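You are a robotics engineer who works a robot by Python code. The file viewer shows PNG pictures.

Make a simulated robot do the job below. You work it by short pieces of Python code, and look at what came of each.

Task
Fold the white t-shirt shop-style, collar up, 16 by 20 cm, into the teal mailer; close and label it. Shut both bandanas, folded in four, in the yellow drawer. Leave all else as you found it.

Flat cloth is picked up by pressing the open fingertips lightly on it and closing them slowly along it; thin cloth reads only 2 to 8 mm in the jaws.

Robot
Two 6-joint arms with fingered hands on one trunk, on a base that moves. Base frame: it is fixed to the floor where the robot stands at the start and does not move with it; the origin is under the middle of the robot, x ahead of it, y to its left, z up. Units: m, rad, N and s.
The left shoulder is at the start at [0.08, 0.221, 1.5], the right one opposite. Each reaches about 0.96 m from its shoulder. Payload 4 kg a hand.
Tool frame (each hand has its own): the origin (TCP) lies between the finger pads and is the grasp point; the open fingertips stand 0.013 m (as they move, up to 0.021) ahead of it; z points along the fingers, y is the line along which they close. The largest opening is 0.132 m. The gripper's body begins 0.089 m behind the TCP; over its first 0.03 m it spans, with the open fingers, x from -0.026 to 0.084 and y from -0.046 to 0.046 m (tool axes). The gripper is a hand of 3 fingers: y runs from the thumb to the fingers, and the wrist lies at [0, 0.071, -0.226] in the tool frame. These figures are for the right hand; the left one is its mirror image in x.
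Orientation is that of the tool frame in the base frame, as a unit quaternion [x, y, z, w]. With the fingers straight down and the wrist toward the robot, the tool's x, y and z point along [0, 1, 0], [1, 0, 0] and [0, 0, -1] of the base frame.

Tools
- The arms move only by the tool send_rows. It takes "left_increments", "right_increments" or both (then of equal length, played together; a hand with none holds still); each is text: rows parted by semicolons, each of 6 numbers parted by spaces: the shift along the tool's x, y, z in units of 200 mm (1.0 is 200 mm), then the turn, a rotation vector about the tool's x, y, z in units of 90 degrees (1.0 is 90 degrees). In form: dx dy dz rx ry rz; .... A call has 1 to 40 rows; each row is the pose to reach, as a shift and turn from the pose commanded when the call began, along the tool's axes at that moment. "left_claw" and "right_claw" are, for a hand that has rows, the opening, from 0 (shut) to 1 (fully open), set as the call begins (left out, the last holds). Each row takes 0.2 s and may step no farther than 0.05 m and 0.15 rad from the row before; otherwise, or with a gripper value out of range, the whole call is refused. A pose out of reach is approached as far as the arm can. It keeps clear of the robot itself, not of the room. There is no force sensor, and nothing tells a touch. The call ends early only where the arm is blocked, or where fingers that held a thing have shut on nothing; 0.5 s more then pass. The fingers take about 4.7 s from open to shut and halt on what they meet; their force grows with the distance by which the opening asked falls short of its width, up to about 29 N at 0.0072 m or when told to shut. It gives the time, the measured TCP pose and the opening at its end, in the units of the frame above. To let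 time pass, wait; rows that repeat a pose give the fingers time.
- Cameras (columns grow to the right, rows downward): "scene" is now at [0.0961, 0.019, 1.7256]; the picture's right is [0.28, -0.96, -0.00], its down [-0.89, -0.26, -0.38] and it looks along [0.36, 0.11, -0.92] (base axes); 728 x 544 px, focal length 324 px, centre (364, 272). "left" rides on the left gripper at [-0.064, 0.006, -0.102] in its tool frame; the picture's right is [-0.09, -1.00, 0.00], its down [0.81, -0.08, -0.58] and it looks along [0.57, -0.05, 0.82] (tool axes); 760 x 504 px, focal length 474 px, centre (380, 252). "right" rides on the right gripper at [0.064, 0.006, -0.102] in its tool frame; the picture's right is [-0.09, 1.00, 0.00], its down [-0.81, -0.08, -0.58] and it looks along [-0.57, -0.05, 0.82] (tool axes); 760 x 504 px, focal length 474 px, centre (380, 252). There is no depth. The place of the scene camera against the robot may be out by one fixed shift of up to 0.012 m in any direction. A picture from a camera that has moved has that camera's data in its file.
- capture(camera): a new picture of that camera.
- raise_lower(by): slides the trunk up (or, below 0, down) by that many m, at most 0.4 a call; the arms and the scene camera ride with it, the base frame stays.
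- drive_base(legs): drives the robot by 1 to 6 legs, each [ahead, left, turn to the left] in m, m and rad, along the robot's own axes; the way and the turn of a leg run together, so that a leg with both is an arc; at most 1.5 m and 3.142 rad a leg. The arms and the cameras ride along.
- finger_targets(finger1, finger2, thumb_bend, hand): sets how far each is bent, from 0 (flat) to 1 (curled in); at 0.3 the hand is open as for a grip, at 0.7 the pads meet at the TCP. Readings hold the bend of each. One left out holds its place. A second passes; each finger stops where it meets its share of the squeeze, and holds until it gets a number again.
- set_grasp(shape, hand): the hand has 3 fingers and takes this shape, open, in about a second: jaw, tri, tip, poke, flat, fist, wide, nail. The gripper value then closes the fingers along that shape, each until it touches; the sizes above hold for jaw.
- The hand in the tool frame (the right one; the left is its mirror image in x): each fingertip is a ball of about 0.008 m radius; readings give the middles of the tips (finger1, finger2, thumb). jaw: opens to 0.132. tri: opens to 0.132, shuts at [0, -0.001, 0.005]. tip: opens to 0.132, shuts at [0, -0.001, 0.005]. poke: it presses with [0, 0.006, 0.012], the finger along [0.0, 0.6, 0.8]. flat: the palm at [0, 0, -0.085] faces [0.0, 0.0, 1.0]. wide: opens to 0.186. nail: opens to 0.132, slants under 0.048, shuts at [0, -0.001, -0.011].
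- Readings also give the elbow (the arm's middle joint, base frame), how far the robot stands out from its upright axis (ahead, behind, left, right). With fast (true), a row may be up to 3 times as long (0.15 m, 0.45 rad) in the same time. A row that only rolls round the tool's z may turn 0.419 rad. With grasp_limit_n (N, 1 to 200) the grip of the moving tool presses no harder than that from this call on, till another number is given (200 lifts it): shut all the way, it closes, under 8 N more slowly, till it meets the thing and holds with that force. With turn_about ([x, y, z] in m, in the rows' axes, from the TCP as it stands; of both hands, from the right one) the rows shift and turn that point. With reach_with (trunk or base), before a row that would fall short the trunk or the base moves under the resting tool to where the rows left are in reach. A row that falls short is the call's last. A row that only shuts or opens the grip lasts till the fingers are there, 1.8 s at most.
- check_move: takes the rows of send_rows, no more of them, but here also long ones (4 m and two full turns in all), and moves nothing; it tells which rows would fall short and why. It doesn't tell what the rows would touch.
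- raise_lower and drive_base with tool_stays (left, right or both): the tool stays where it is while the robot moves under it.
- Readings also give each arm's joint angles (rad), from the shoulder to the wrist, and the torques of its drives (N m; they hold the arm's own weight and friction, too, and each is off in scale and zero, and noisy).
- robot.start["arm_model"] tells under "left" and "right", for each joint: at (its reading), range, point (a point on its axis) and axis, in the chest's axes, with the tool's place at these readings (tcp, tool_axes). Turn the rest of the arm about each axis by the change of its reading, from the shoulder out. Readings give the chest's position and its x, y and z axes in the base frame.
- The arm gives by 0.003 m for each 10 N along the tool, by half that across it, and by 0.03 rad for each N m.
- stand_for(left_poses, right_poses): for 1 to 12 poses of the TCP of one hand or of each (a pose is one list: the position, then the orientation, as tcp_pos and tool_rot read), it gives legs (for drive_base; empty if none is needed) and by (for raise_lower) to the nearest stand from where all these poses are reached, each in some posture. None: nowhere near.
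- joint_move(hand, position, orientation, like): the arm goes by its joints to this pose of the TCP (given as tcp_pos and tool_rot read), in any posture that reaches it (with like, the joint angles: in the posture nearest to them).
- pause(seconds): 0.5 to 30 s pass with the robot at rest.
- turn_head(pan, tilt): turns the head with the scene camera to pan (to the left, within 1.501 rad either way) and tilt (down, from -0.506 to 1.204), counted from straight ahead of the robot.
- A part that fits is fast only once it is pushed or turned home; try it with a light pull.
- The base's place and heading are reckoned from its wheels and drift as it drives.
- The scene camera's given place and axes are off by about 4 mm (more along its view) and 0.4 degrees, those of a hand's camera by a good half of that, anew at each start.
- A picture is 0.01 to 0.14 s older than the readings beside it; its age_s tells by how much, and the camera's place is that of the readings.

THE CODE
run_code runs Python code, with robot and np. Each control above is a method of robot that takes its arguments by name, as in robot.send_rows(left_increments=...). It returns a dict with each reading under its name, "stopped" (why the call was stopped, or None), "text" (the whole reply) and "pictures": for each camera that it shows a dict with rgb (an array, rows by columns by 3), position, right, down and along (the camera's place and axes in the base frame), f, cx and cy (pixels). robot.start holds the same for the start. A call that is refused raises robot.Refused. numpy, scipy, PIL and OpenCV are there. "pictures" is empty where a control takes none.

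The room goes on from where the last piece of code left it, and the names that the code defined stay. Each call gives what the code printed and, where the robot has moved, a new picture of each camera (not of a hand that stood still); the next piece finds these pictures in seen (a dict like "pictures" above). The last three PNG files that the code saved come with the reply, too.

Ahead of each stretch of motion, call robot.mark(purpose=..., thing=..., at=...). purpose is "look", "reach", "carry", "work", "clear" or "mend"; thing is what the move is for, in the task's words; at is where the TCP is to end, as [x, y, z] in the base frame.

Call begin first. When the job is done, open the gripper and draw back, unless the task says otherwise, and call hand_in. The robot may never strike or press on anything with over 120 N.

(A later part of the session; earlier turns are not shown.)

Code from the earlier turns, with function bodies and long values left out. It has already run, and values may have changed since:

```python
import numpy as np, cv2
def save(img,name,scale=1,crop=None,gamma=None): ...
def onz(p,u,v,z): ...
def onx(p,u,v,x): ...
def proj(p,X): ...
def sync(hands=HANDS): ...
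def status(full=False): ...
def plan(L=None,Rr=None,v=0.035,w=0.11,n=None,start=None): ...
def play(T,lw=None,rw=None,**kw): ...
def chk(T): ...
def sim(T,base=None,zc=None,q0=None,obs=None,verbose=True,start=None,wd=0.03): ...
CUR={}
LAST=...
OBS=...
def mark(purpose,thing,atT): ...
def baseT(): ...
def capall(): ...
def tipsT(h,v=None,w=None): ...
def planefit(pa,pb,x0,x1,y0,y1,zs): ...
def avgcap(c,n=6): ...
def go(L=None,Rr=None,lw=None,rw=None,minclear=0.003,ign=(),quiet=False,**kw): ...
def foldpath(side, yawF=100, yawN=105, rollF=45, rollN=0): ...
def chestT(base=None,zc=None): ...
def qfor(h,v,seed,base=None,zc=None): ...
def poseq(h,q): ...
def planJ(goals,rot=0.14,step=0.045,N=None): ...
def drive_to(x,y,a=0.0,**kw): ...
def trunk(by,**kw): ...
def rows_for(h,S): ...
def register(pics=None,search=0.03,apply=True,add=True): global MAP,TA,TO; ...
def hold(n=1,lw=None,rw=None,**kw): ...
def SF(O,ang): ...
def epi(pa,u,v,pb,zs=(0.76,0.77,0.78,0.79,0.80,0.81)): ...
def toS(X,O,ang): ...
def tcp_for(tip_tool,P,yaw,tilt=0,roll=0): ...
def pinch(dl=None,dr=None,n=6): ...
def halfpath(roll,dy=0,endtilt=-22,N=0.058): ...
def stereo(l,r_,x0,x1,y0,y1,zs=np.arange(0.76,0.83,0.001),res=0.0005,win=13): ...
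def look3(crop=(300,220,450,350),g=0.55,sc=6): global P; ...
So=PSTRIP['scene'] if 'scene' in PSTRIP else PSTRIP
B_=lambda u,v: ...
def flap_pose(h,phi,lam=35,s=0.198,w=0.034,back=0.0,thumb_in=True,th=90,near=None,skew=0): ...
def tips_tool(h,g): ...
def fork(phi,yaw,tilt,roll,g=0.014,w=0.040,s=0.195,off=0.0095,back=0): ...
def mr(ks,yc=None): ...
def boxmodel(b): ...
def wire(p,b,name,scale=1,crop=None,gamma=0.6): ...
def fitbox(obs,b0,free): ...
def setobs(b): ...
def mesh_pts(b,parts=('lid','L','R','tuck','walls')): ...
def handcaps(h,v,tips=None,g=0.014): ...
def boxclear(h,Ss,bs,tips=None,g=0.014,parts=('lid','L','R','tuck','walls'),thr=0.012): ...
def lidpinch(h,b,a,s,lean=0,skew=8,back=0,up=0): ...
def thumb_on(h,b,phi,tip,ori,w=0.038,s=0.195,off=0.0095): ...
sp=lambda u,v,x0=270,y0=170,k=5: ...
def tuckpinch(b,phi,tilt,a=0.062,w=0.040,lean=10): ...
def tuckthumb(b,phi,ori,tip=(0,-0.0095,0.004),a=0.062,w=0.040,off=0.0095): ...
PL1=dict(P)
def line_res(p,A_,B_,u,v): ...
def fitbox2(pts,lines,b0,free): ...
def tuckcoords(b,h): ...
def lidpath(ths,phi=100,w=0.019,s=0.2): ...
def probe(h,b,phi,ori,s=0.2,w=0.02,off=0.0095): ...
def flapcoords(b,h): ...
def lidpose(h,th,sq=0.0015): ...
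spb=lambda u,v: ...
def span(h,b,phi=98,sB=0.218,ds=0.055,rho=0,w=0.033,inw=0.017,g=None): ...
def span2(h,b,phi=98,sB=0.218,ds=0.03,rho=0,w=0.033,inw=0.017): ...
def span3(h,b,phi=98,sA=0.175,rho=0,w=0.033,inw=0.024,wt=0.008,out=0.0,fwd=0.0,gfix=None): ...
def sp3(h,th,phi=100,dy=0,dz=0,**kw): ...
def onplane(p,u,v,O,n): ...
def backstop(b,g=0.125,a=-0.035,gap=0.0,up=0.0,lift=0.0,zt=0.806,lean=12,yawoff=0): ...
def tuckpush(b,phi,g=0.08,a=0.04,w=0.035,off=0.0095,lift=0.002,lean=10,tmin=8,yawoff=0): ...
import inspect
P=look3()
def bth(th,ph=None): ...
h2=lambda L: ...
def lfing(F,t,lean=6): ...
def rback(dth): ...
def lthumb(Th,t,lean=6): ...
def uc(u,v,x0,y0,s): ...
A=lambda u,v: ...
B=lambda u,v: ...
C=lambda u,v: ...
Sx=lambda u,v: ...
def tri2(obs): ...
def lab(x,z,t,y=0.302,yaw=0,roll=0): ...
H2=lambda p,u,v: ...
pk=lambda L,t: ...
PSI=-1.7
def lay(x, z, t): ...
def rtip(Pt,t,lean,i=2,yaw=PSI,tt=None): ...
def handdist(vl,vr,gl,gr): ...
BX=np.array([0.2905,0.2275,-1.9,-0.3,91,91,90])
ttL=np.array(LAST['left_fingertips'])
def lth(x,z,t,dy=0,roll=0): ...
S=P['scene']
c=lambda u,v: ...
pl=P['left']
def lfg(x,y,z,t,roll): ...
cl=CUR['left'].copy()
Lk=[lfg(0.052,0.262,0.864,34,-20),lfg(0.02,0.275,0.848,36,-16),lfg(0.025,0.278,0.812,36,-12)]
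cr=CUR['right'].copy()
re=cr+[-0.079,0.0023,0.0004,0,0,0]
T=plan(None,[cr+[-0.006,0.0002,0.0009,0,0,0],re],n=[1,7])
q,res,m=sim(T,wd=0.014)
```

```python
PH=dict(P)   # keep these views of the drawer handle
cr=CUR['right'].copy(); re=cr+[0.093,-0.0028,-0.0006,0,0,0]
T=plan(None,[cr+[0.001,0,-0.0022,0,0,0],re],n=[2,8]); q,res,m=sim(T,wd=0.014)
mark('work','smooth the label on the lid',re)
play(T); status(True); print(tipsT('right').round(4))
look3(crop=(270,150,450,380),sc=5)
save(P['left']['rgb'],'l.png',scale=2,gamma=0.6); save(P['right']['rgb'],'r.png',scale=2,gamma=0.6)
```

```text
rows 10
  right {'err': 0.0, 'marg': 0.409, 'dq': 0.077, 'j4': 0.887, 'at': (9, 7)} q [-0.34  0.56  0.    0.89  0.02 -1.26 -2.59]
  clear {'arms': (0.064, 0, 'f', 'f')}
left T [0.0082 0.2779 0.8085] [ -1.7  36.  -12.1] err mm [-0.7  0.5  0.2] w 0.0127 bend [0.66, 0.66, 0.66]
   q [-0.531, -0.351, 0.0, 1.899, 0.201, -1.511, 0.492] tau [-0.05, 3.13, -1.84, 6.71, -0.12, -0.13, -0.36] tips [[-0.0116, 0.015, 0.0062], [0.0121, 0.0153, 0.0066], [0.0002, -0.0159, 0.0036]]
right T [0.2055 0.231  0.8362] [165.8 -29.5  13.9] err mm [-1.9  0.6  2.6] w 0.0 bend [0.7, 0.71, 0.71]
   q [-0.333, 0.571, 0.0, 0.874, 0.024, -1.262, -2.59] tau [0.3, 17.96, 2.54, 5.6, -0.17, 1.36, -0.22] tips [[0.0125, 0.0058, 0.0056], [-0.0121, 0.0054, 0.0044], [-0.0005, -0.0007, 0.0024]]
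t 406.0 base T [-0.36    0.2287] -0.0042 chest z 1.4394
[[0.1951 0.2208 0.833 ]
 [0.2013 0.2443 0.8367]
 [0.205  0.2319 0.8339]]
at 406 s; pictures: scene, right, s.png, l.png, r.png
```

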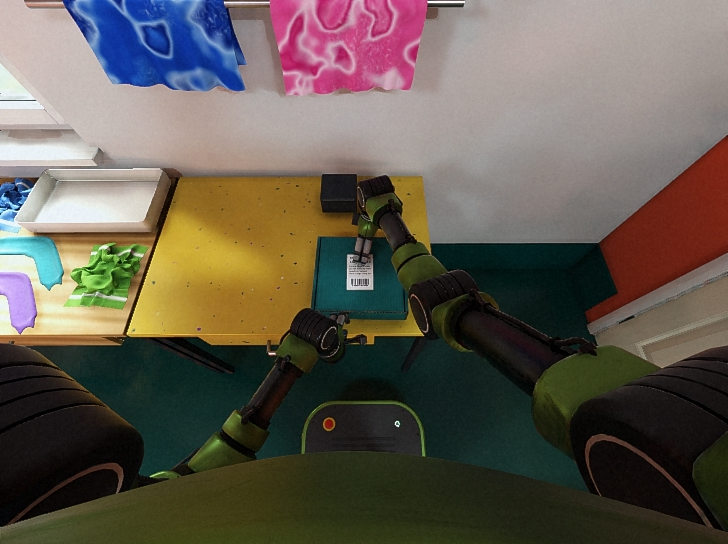

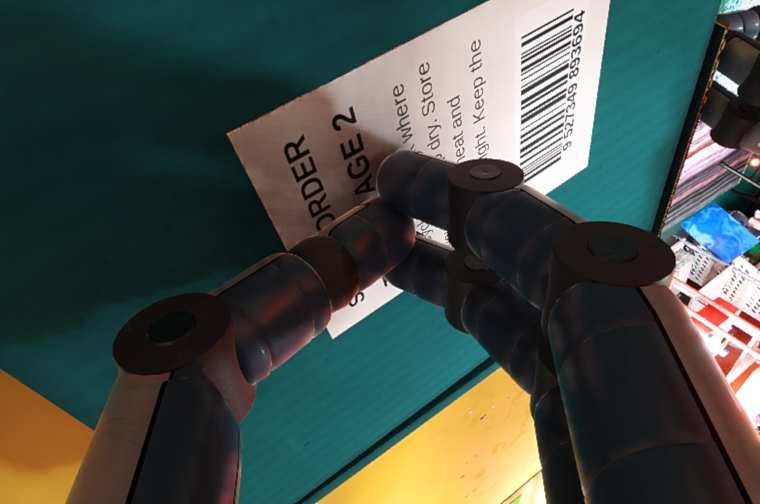

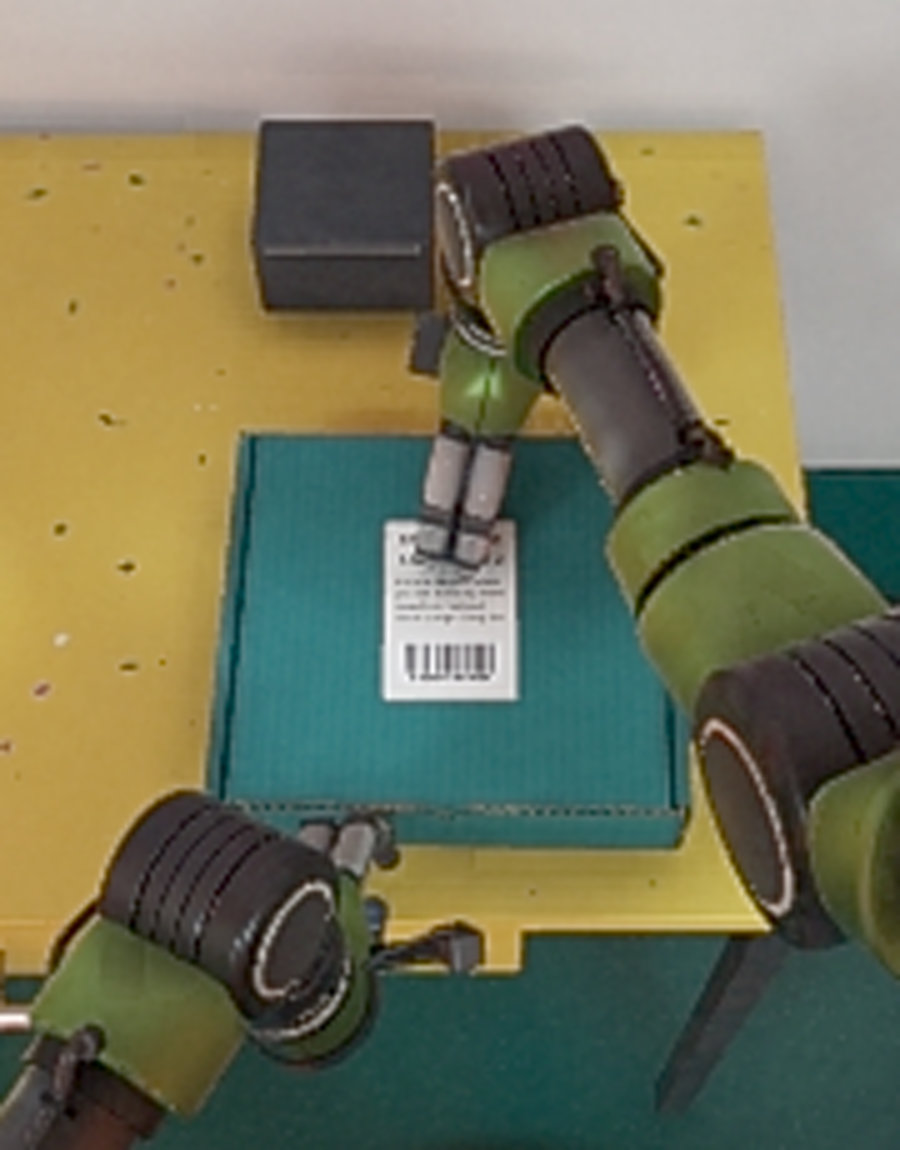

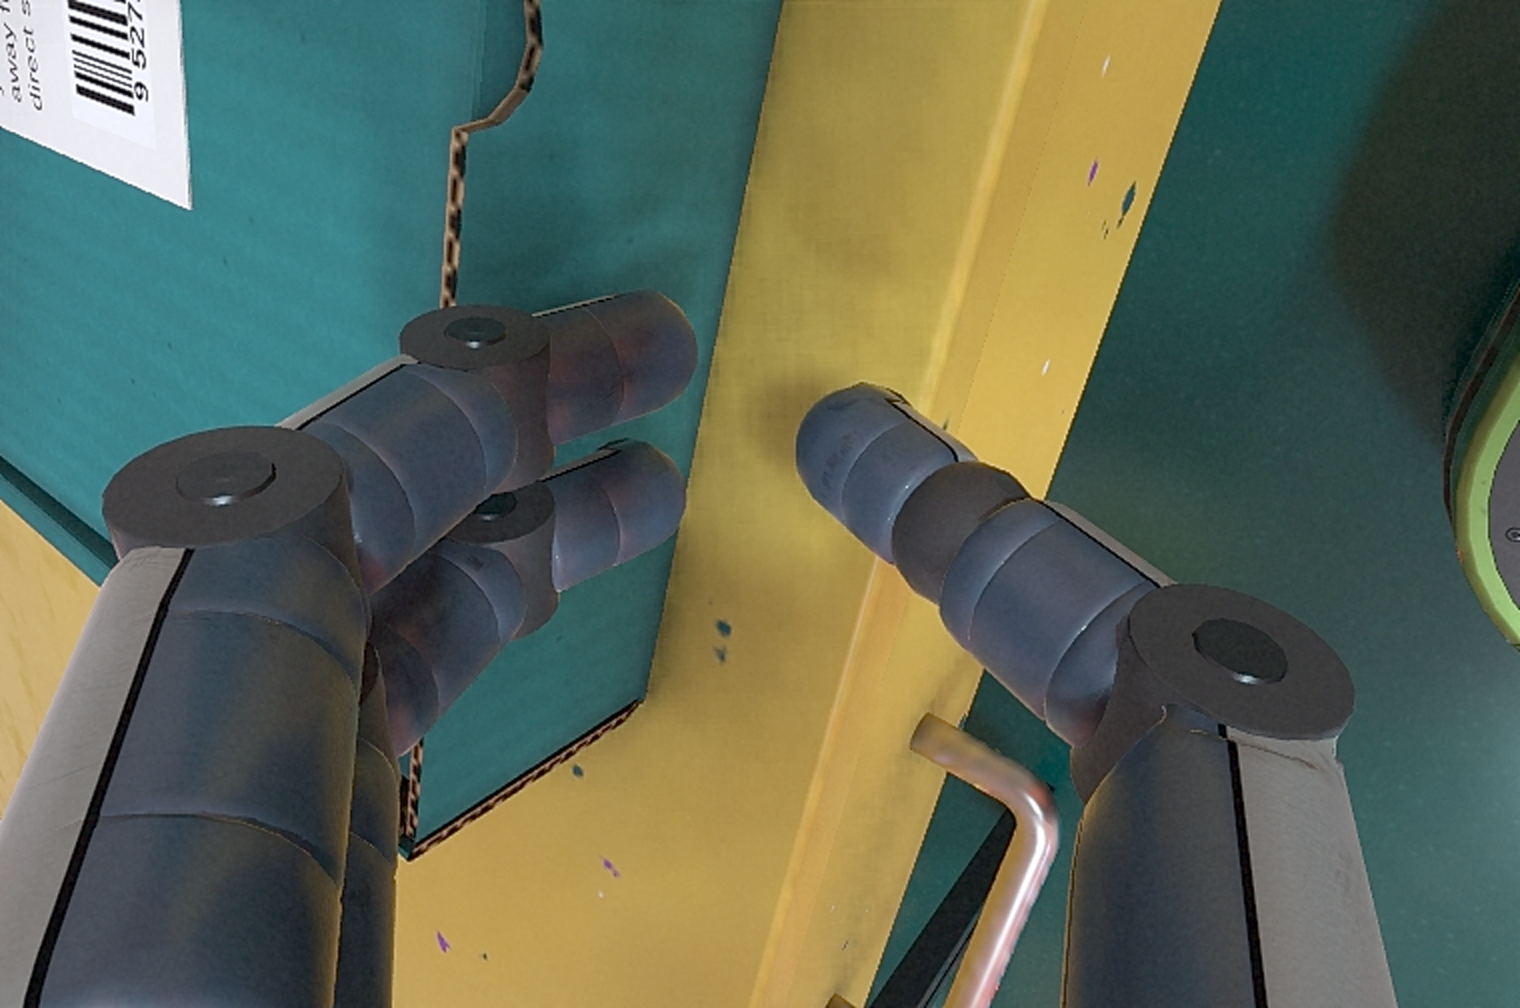

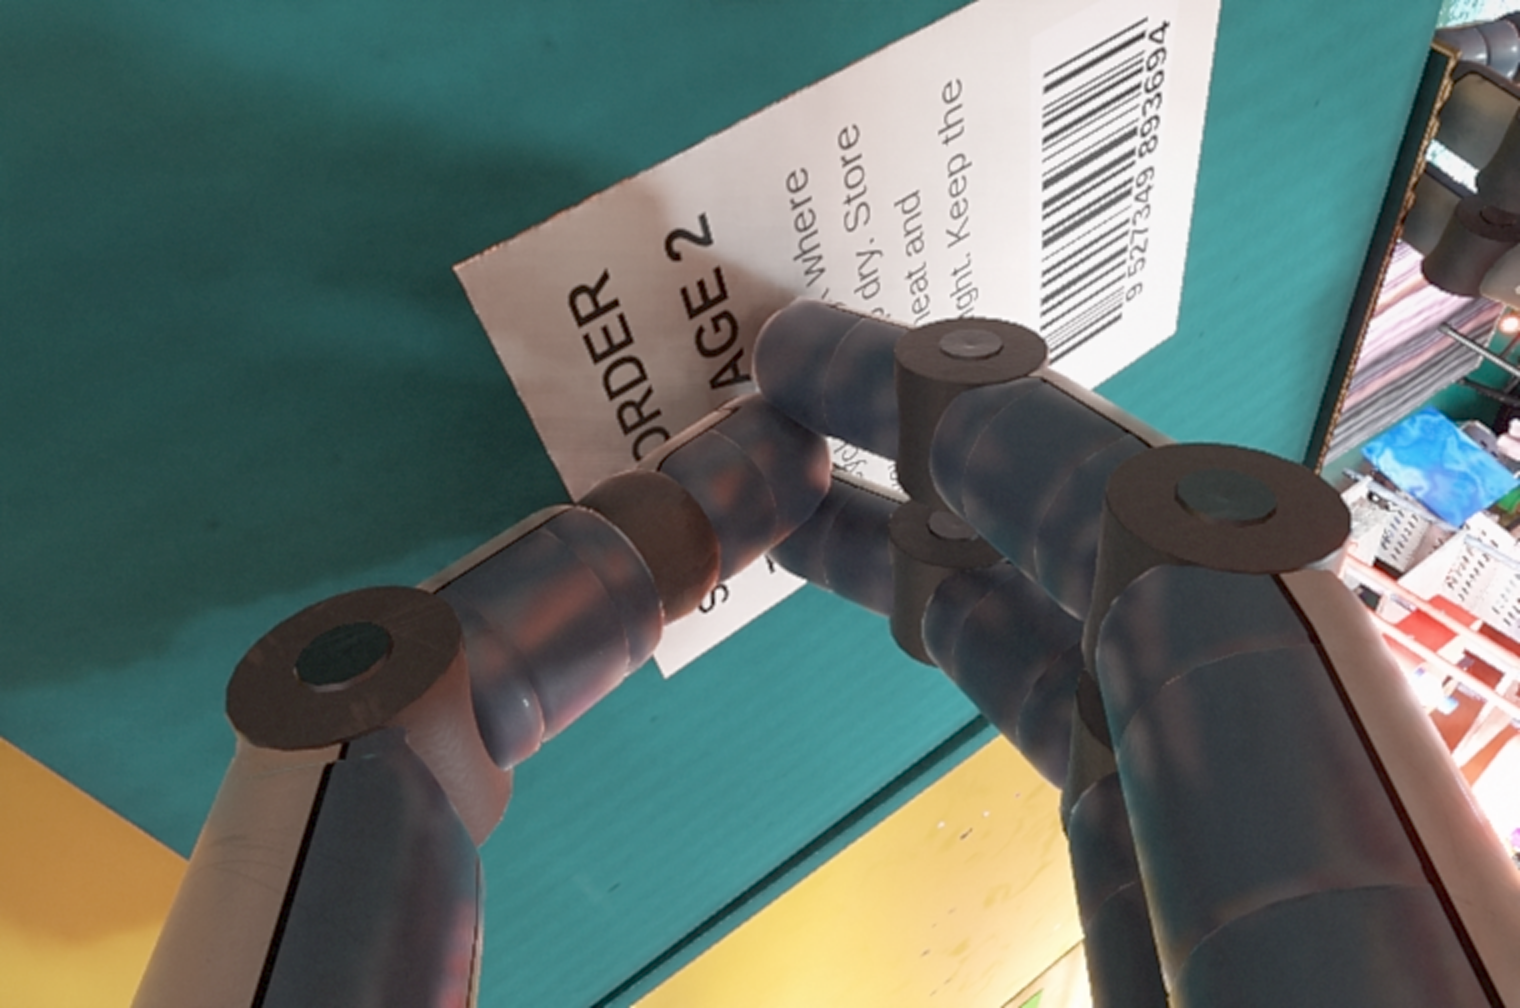

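```python
S2=avgcap('scene',6)
save(S2['rgb'],'a.png',scale=7,crop=(185,325,385,370),gamma=0.7)
print([np.round(proj(So,np.array(X))[:2]) for X in [(0,0.19,0.7),(0,0.71,0.7),(-0.06,0.45,0.67)]])
save(So['rgb'],'b.png',scale=2,gamma=0.7)
save(S2['rgb'],'c.png',scale=3.4,crop=(20,0,470,110),gamma=0.8)
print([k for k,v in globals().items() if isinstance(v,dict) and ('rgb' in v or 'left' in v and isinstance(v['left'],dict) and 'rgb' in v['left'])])
```

```text
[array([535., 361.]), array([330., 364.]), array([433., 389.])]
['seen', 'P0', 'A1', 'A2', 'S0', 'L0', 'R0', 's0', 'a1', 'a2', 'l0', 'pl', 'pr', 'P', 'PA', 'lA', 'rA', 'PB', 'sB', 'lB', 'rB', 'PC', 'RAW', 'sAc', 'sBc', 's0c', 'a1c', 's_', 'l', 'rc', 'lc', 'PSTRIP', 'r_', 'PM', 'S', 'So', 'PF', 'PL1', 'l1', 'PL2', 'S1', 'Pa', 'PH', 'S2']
at 406 s; pictures: a.png, b.png, c.png
```

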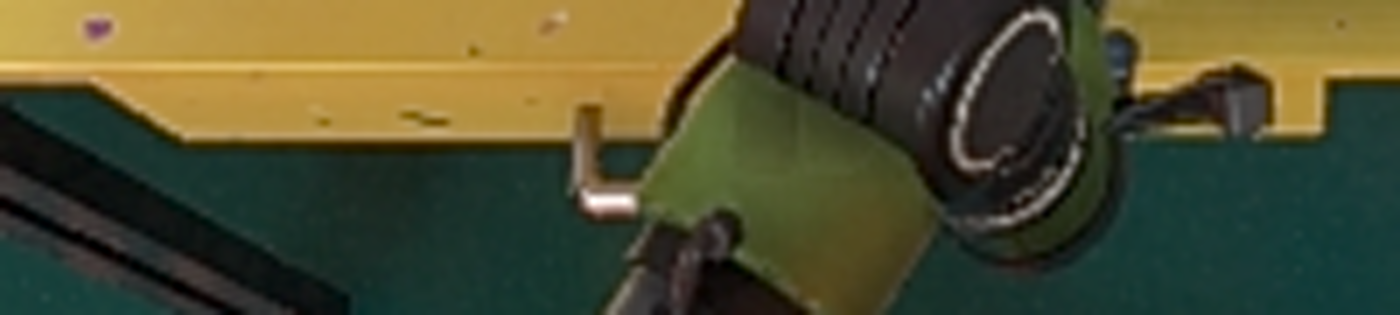

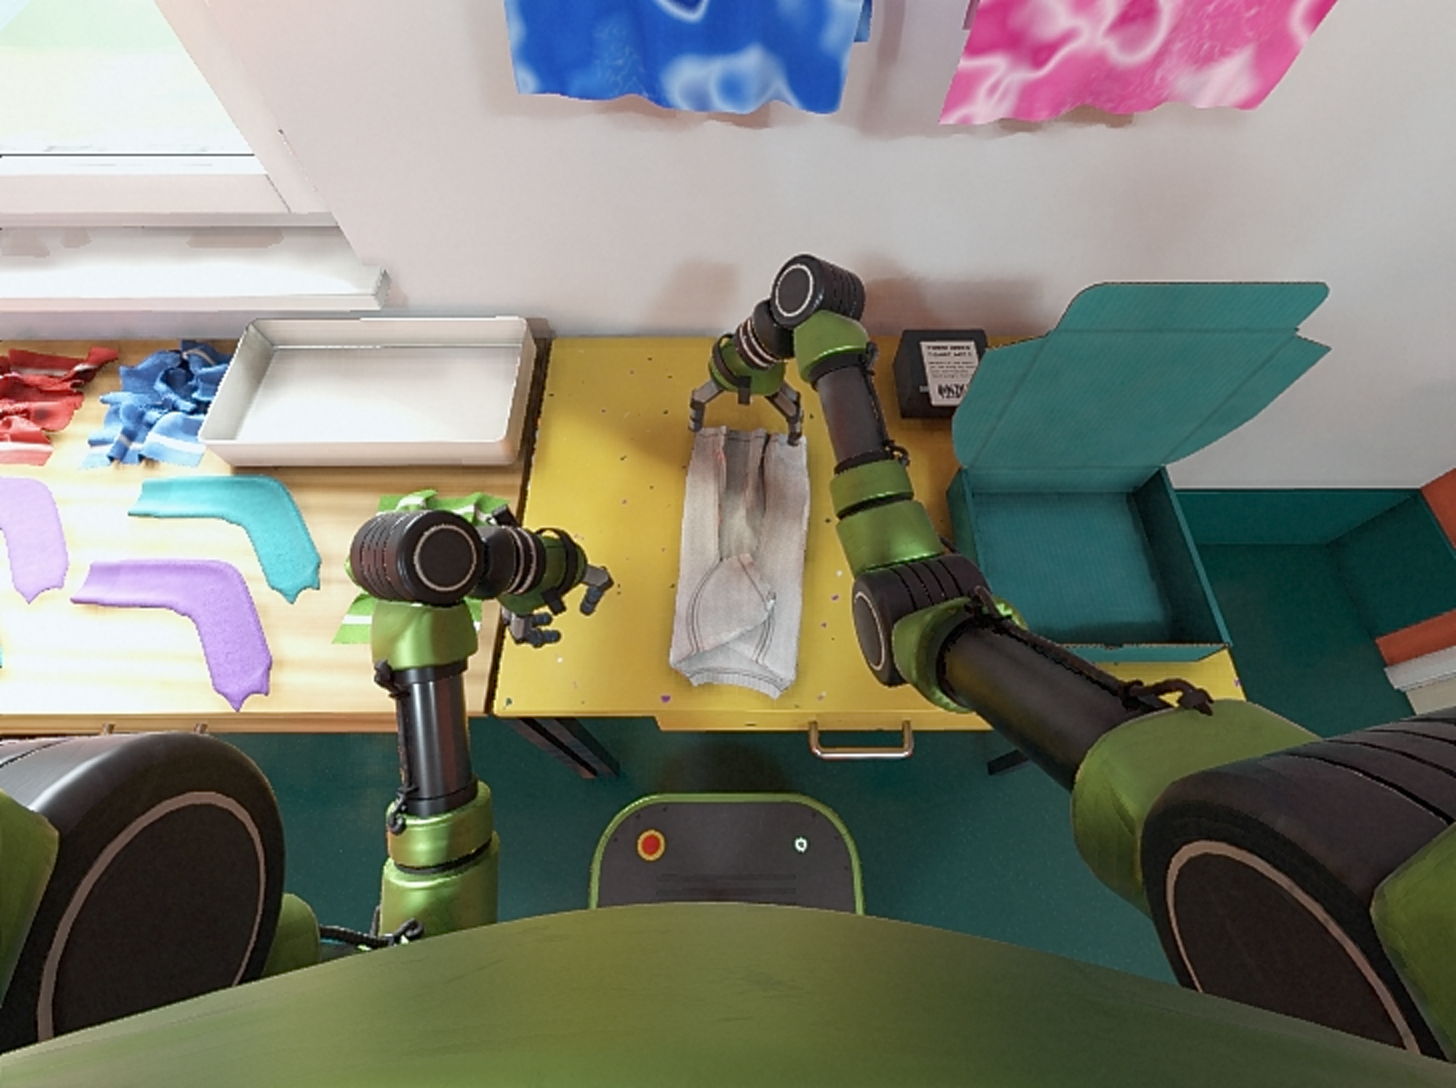

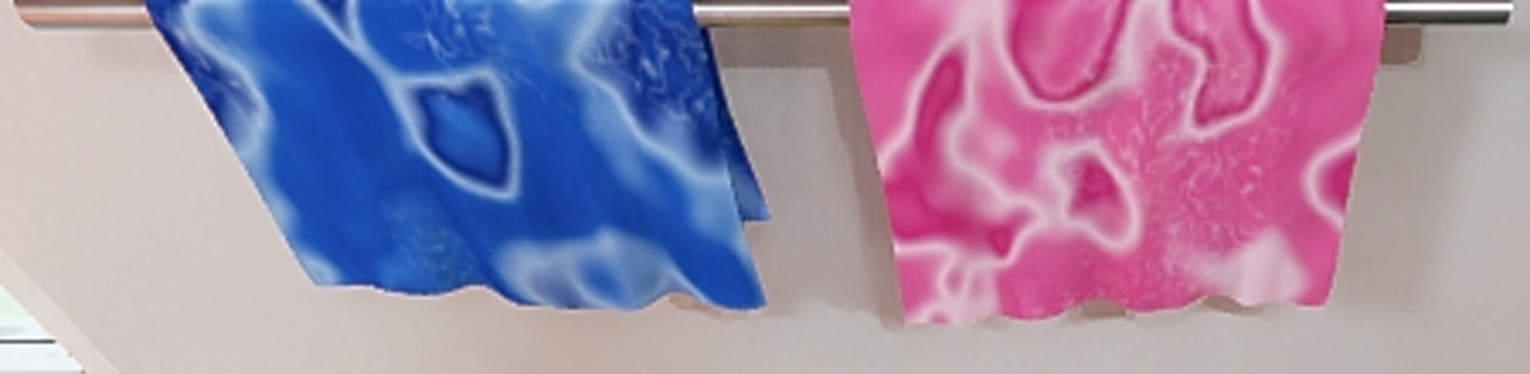

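```python
a_=lambda u,v:(S2,*uc(u,v,185,325,7)); c_=lambda u,v:(S2,*uc(u,v,20,0,3.4)); o_=lambda u,v:H2(So,u,v); l_=lambda u,v:H2(P['left'],u,v)
D={'postL':[a_(588,110),o_(813,724),l_(838,1003)],'postR':[o_(907,724),l_(925,733)],'barL':[a_(585,203),o_(813,755)],'barR':[o_(911,755),l_(1048,808)],
'frontBL':[a_(183,142),o_(662,729)],'frontTL':[a_(90,78),o_(655,718)],
'blueL':[c_(315,287),o_(519,94)],'blueR':[c_(767,308),o_(838,113)],'blueBackR':[c_(770,220),o_(868,40)],'pinkL':[c_(905,323),o_(938,123)],'pinkR':[c_(1330,305),o_(1256,108)]}
G={}
for k,o in D.items():
    X,e=tri2(o); G[k]=X; print(k,X.round(4),e)
print(onx(*a_(1326,136),0.004),onx(*a_(183,142),0.004),onx(*l_(1219,0),0.004),onx(*l_(985,670),0.004),onx(*l_(1075,0),0.004),onx(*l_(1030,0),0.0))
save(PL1['right']['rgb'],'a.png',scale=5,crop=(210,350,480,504),gamma=0.8)
save(So['rgb'],'b.png',scale=4,crop=(240,0,680,80),gamma=0.8)
```

```text
postL [0.0072 0.5147 0.6784] [[0.6, 0.6], [-0.5, -0.1], [-0.8, 0.2]]
postR [0.0055 0.3924 0.684 ] [[-0.0, -0.4], [0.4, 0.2]]
barL [-0.0305  0.5151  0.6715] [[-0.0, 0.1], [0.0, -0.1]]
barR [-0.0327  0.3932  0.6858] [[-0.1, -0.7], [0.9, 0.4]]
frontBL [0.0102 0.7145 0.6319] [[0.1, -0.5], [-0.1, 0.6]]
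frontTL [0.0082 0.7134 0.7296] [[-0.3, 0.8], [0.2, -1.0]]
blueL [0.4926 0.8168 1.1835] [[-0.1, -0.1], [0.1, 0.2]]
blueR [0.5026 0.5105 1.1596] [[0.0, 0.0], [-0.0, -0.0]]
blueBackR [0.5106 0.4911 1.2178] [[-0.1, -0.4], [0.0, 0.5]]
pinkL [0.4941 0.4111 1.1539] [[-0.0, -0.2], [-0.0, 0.3]]
pinkR [0.4937 0.1041 1.1665] [[-0.0, -0.3], [-0.1, 0.4]]
[0.004  0.1902 0.6429] [0.004  0.7064 0.6493] [0.004  0.1986 0.6447] [0.004  0.3883 0.6452] [0.004  0.213  0.7423] [0.     0.2168 0.7714]
at 406 s; pictures: a.png, b.png
```

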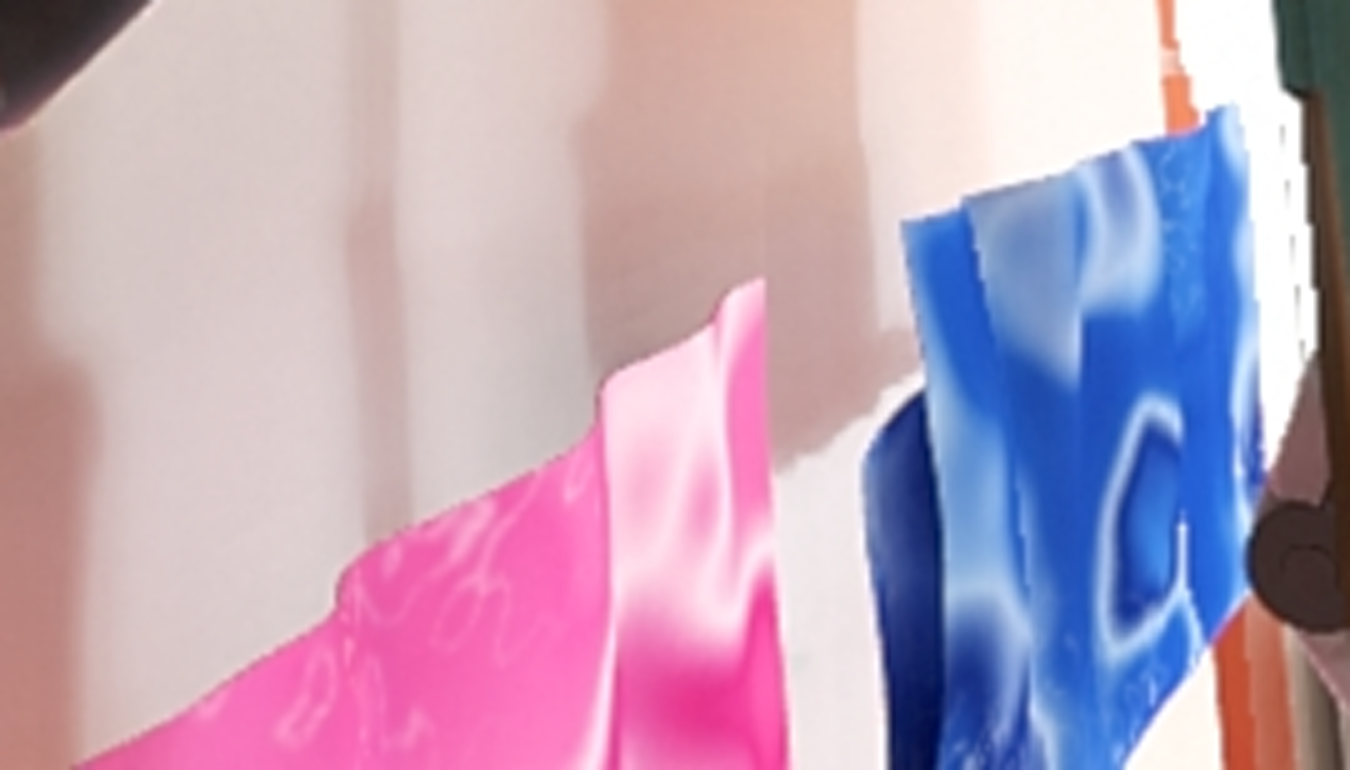

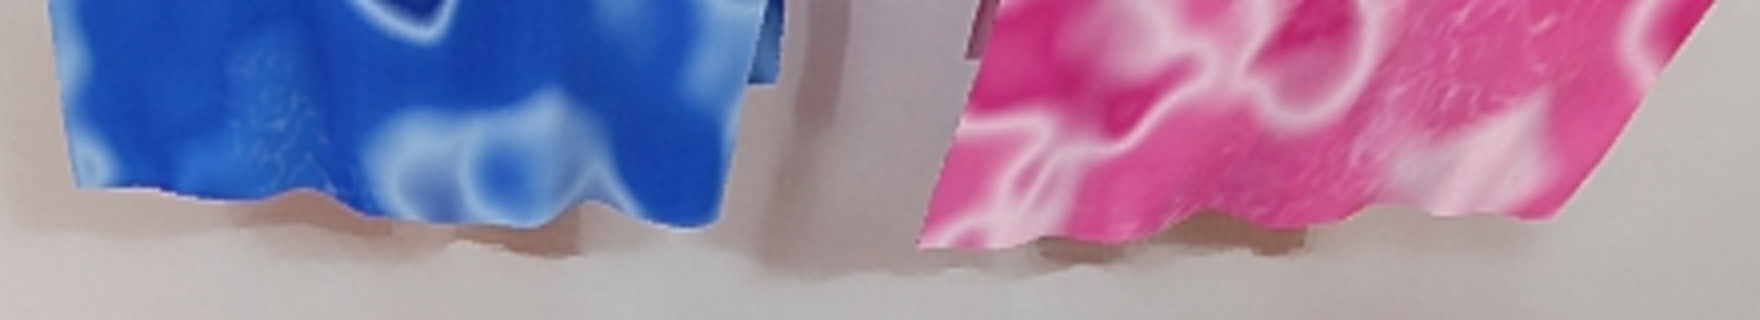

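```python
print(baseT(),chestT())
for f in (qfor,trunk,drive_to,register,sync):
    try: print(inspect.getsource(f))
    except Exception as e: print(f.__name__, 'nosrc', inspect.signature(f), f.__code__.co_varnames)
am=robot.start['arm_model']['left']; print(am)
print({k:v for k,v in LAST.items() if 'stand' in k or 'elbow' in k or 'chest' in k or 'trunk' in k})
print(LAST['text'][:3000])
```

```text
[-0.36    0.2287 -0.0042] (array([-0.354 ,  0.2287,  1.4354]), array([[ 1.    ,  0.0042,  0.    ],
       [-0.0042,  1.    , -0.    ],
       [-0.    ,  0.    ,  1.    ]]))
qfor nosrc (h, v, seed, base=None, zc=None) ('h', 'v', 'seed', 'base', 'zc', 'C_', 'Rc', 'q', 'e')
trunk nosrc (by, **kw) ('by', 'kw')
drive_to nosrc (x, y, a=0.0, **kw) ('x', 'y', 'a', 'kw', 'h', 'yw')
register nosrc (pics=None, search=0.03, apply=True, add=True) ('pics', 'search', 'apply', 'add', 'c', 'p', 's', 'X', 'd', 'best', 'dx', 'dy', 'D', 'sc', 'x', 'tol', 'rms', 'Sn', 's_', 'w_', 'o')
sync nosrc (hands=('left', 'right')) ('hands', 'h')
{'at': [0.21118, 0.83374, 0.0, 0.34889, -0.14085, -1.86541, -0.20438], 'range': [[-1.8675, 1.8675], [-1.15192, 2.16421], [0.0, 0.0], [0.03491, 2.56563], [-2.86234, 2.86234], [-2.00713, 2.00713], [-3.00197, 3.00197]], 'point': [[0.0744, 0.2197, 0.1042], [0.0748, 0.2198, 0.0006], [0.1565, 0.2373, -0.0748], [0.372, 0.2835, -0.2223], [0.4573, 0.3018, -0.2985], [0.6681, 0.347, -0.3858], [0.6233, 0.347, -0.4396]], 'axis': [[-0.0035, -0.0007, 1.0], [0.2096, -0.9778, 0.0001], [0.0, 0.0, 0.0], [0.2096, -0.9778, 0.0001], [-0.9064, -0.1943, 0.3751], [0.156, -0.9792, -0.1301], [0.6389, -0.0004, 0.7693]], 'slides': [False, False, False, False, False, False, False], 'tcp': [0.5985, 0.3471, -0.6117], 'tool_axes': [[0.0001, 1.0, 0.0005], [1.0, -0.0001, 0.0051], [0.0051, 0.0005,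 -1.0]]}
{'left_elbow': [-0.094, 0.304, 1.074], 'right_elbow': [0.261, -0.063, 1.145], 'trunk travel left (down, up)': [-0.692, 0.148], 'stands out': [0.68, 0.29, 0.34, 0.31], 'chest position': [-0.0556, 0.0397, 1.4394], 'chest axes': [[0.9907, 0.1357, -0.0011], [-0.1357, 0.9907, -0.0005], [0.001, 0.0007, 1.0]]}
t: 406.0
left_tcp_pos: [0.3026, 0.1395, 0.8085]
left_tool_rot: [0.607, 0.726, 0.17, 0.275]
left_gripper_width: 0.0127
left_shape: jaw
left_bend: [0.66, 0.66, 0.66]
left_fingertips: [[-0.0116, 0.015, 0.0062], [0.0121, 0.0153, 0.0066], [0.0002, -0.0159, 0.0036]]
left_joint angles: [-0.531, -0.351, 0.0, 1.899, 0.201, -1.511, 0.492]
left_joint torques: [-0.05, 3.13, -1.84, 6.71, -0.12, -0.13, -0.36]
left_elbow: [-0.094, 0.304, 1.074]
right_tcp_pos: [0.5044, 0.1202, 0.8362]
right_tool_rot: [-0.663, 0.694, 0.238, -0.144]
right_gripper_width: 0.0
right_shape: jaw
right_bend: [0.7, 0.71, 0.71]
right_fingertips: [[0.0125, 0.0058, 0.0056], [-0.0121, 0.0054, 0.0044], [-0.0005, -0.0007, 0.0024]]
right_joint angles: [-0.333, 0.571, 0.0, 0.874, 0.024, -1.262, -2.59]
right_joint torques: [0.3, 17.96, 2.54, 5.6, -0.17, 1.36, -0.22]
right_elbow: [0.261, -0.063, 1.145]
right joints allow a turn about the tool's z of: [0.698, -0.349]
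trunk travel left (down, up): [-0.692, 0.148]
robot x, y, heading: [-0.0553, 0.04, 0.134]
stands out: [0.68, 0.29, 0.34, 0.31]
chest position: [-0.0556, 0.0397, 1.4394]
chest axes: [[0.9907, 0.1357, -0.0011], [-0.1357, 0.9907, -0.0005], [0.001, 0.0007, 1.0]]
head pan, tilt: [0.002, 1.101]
at 406 s; pictures: none, as the robot has not moved
```

```python
OBS['box']=((0.045,0.092,0.75),(0.296,0.368,0.828))
OBS['table']=((0,0,0.635),(0.6,0.91,0.76))
BAR=np.array([-0.032,0.454,0.683])
def hb(x,t,back=0.0): return tcp_for([0,0,-0.003+back],[x,BAR[1],BAR[2]],0,t,0)
def tq(h,v,seed,base,zc):
    r=qfor(h,np.array(v,float),seed,base,zc); return r
ql=np.array(LAST['left_joint angles']); qr=np.array(LAST['right_joint angles'])
print(tq('left',hb(-0.032,40),ql,np.array([-0.57,0.33,0]),1.44))
for base in ([-0.57,0.33,0],[-0.55,0.35,0],[-0.6,0.3,0]):
  for zc in (1.44,1.36):
    print(base,zc)
    for v in (hb(-0.032,40),hb(-0.17,35),hb(-0.302,30)):
        r=tq('left',v,ql,np.array(base),zc); print('   ',np.round(r[0],2),round(r[1],4))
```

```text
[-0.2567  0.113   0.      1.0499  0.0017 -1.1661  0.256 ]
[-0.57, 0.33, 0] 1.44
    -0.26 0.113
    -0.37 -0.2089
    -0.62 -0.4575
[-0.57, 0.33, 0] 1.36
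    -0.26 0.0205
    -0.37 -0.2838
    -0.62 -0.5433
[-0.55, 0.35, 0] 1.44
    -0.32 0.0719
    -0.47 -0.2344
    -0.79 -0.463
[-0.55, 0.35, 0] 1.36
    -0.32 -0.0165
    -0.47 -0.3099
    -0.79 -0.5494
[-0.6, 0.3, 0] 1.44
    -0.17 0.1876
    -0.23 -0.1582
    -0.38 -0.4291
[-0.6, 0.3, 0] 1.36
    -0.17 0.0851
    -0.23 -0.2325
    -0.38 -0.5123
at 406 s; pictures: none, as the robot has not moved
```

```python
def rel(v,base,zc):
    v=np.array(v,float); b=baseT(); w=v.copy()
    w[0]+=b[0]-base[0]; w[1]+=b[1]-base[1]; w[2]+=LAST['chest position'][2]-zc; return w
def chkrel(L,Rr,base,zc):
    T={}
    if L is not None: T['left']=np.array([rel(v,base,zc) for v in L])
    if Rr is not None: T['right']=np.array([rel(v,base,zc) for v in Rr])
    return chk(T)
ready=np.array([-0.05,0.15,1.1,20,85,0])
for base,zc in (([-0.57,0.33,0],1.44),([-0.6,0.3,0],1.44)):
    Lk=[hb(-0.1,40)+[0,0,0.05,0,0,0],hb(-0.032,40),hb(-0.17,35),hb(-0.26,32),hb(-0.302,30),hb(-0.33,30)]
    Rk=[[0,0.25,0.95,100,30,10]]+[ready]*5
    print(base); chkrel(Lk,Rk,base,zc)
```

```text
[-0.57, 0.33, 0]
every row is in reach
left fingertips at the last pose, as now bent (base frame): [[0.184, 0.187, 0.682], [0.18, 0.21, 0.682], [0.154, 0.195, 0.669]]
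right fingertips at the last pose, as now bent (base frame): [[0.488, -0.053, 1.1], [0.491, -0.075, 1.108], [0.486, -0.067, 1.098]]
[-0.6, 0.3, 0]
every row is in reach
left fingertips at the last pose, as now bent (base frame): [[0.209, 0.22, 0.682], [0.206, 0.244, 0.682], [0.18, 0.228, 0.669]]
right fingertips at the last pose, as now bent (base frame): [[0.514, -0.019, 1.1], [0.516, -0.042, 1.108], [0.511, -0.033, 1.098]]
at 406 s; pictures: scene
```

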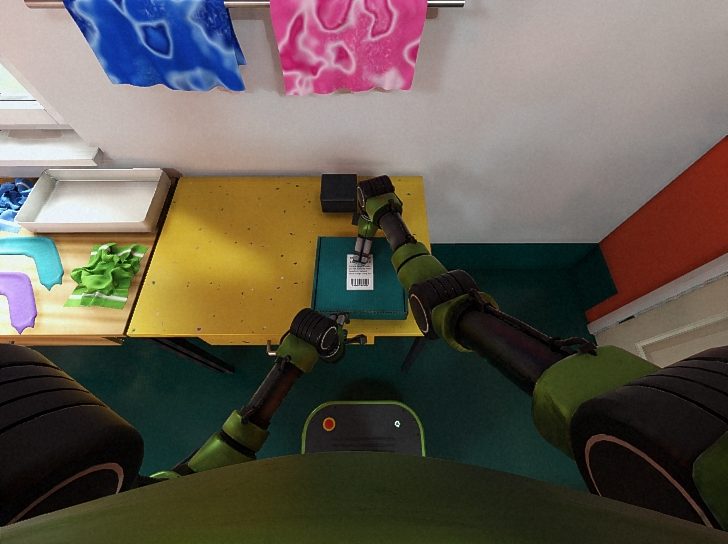

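```python
def cp(x,y,z,t,yaw=0,roll=0): return tcp_for([0,0,0.005],[x,y,z],yaw,t,roll)
def show(h,v,seed,base,zc,nm=''):
    q=qfor(h,np.array(v,float),seed,np.array(base,float),zc)
    print('   ',nm,h,None if q is None else np.round(q,2)); return q
sl=np.array([-0.1,0.9,0,0.6,0,-0.4,0.1]); sr=sl*[-1,1,1,1,-1,1,-1]
for zc in (1.22,1.28,1.34):
    print('zc',zc)
    for nm,v in (('grip',cp(0.494,0.386,1.175,120)),('grip110',cp(0.494,0.386,1.175,110)),('off',cp(0.19,0.386,1.25,90)),('hang',cp(0.03,0.386,1.09,55)),('rel',cp(0.04,0.386,0.785,50))):
        try: show('left',v,sl,[-0.48,0.26,0],zc,nm)
        except Exception as e: print(nm,'fail',e)
    for nm,h,v,sd in (('pin','left',[0.04,0.56,0.773,90,0,0],[-0.5,0.2,0,1.4,0.5,-1.5,2.0]),('pin','right',[0.155,0.56,0.773,-90,0,0],[0.5,0.5,0,1.0,-0.5,-1.5,-2.0]),
                      ('drw','left',[-0.205,0.56,0.67,90,0,0],[-0.5,0.2,0,1.4,0.5,-1.5,2.0]),('drw','right',[-0.09,0.56,0.67,-90,0,0],[0.5,0.5,0,1.0,-0.5,-1.5,-2.0])):
        try: show(h,v,np.array(sd),[-0.48,0.56,0],zc,nm)
        except Exception as e: print(nm,'fail',e)
```

```text
zc 1.22
    grip left [-0.14  0.97  0.    0.96 -0.27 -0.55  0.26]
    grip110 left [-0.14  0.99  0.    1.03 -0.18 -0.82  0.18]
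off fail ('no ik', 'left', array([ 0.185,  0.386,  1.25 ,  0.   , 90.   ,  0.   ]), array([-0.2576,  0.8036,  0.    ,  2.239 , -0.2384, -2.0071,  0.0314]), np.float64(0.0646655208410084))
hang fail ('no ik', 'left', array([ 0.0259,  0.386 ,  1.0929,  0.    , 55.    ,  0.    ]), array([-0.6386,  0.8123,  0.    ,  2.5312, -1.5222, -2.0071, -0.8991]), np.float64(0.3684361993356055))
    rel left [-0.3  -0.07  0.    2.2  -0.05 -1.96  0.27]
    pin left [-0.33  0.29  0.    1.77  0.67 -1.75  2.13]
    pin right [-0.27  0.58  0.    1.31  0.67 -1.66  1.98]
    drw left [-0.66 -0.36  0.    2.17  0.55 -1.37  2.24]
    drw right [-0.46 -0.09  0.    1.93  0.62 -1.51  2.09]
zc 1.28
    grip left [-0.14  0.92  0.    0.87 -0.35 -0.42  0.34]
    grip110 left [-0.14  0.93  0.    0.98 -0.21 -0.7   0.21]
off fail ('no ik', 'left', array([ 0.185,  0.386,  1.25 ,  0.   , 90.   ,  0.   ]), array([-0.2558,  0.6323,  0.    ,  2.2681, -0.2176, -2.0071,  0.0684]), np.float64(0.011746650879832071))
hang fail ('no ik', 'left', array([ 0.0259,  0.386 ,  1.0929,  0.    , 55.    ,  0.    ]), array([-0.4311,  0.4787,  0.    ,  2.5656, -0.4216, -2.0071, -0.012 ]), np.float64(0.30219541893784024))
    rel left [-0.3  -0.13  0.    2.07 -0.05 -1.77  0.28]
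    pin left [-0.33  0.24  0.    1.66  0.66 -1.63  2.03]
    pin right [-0.27  0.56  0.    1.18  0.67 -1.53  1.88]
    drw left [-0.66 -0.37  0.    2.    0.58 -1.22  2.14]
    drw right [-0.46 -0.1   0.    1.77  0.63 -1.36  1.99]
zc 1.34
    grip left [-0.14  0.92  0.    0.71 -0.55 -0.27  0.56]
    grip110 left [-0.14  0.89  0.    0.88 -0.25 -0.57  0.26]
    off left [-0.26  0.47  0.    2.28 -0.2  -1.88  0.1 ]
hang fail ('no ik', 'left', array([ 0.0259,  0.386 ,  1.0929,  0.    , 55.    ,  0.    ]), array([-0.3431,  0.2484,  0.    ,  2.5656, -0.1626, -2.0071,  0.1924]), np.float64(0.2124891715697199))
    rel left [-0.3  -0.16  0.    1.92 -0.05 -1.59  0.29]
    pin left [-0.33  0.22  0.    1.51  0.66 -1.49  1.93]
    pin right [-0.27  0.56  0.    1.    0.68 -1.39  1.77]
    drw left [-0.66 -0.35  0.    1.81  0.62 -1.08  2.04]
    drw right [-0.46 -0.09  0.    1.58  0.66 -1.22  1.88]
at 406 s; pictures: none, as the robot has not moved
```

```python
cr=CUR['right'].copy()
Rk=[cr+[0,0,0.025,0,0,0],[0.19,0.17,0.93,140,-8,16]]
mark('clear','mailer',Rk[-1])
go(None,Rk,n=[2,4],ign=('box',))
PD0=capall()
mark('reach','yellow drawer',[-0.2,0.36,0.81])
drive_to(-0.57,0.31,0.0); status()
print(register(add=False)); sync(); status(True)
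look3(crop=(200,130,480,340),sc=5)
save(P['left']['rgb'],'l.png',scale=2,gamma=0.6); save(PD0['right']['rgb'],'r.png',scale=2,gamma=0.6)
```

```text
rows 9
  right {'err': 0.0, 'marg': 0.41, 'dq': 0.151, 'j4': 0.914, 'at': (0, 7)} q [-0.31  0.26  0.    1.65 -0.28 -1.59 -2.16]
  clear {'box': (-0.008, 0, 'right', 'th')}
left T [0.0087 0.2778 0.8083] [ -1.8  35.9 -12.2] err mm [-0.3  0.3 -0. ] w 0.0127 bend [0.66, 0.66, 0.66]
right T [0.1895 0.1699 0.9305] [140.   -8.1  16.2] err mm [-0.5 -0.1  0.5] w 0.0 bend [0.71, 0.71, 0.7]
t 408.4 base T [-0.36    0.2287] -0.0042 chest z 1.4394
left T [-0.2021  0.36    0.808 ] [ -1.2  36.  -11.9] err mm [0. 0. 0.] w 0.0127 bend [0.66, 0.66, 0.66]
right T [-0.0205  0.2541  0.9299] [140.5  -8.4  15.9] err mm [0. 0. 0.] w 0.0 bend [0.71, 0.71, 0.7]
t 411.0 base T [-0.5719  0.3072] 0.0058 chest z 1.4394
left T [-0.2021  0.36    0.808 ] [ -1.2  36.  -11.9] err mm [0. 0. 0.] w 0.0127 bend [0.66, 0.66, 0.66]
right T [-0.0205  0.2541  0.9299] [140.5  -8.4  15.9] err mm [0. 0. 0.] w 0.0 bend [0.71, 0.71, 0.7]
t 411.0 base T [-0.5719  0.3072] 0.0058 chest z 1.4394
register: 11 of 45 spots, shift mm [ 5.2 -0.1] deg -0.74 rms mm 2.4
[ 0.0052 -0.0001 -0.0128]
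left T [-0.1983  0.365   0.808 ] [ -2.1  35.8 -12.4] err mm [0. 0. 0.] w 0.0127 bend [0.66, 0.66, 0.66]
   q [-0.531, -0.351, 0.0, 1.899, 0.201, -1.511, 0.492] tau [-1.26, 2.04, -0.82, 6.41, -0.06, -0.12, -0.3] tips [[-0.0116, 0.015, 0.0062], [0.0121, 0.0153, 0.0066], [0.0002, -0.0159, 0.0036]]
right T [-0.0181  0.2568  0.9299] [139.8  -8.2  16. ] err mm [0. 0. 0.] w 0.0 bend [0.71, 0.71, 0.7]
   q [-0.311, 0.267, 0.0, 1.642, -0.278, -1.58, -2.162] tau [-0.84, 13.67, 2.47, 6.93, 0.24, 0.43, -0.13] tips [[0.0109, 0.0047, 0.0054], [-0.0118, 0.0037, 0.0049], [0.0004, -0.0042, 0.0031]]
t 411.0 base T [-0.5687  0.317 ] -0.0071 chest z 1.4394
at 411 s; pictures: scene, right, left, s.png, l.png, r.png
```

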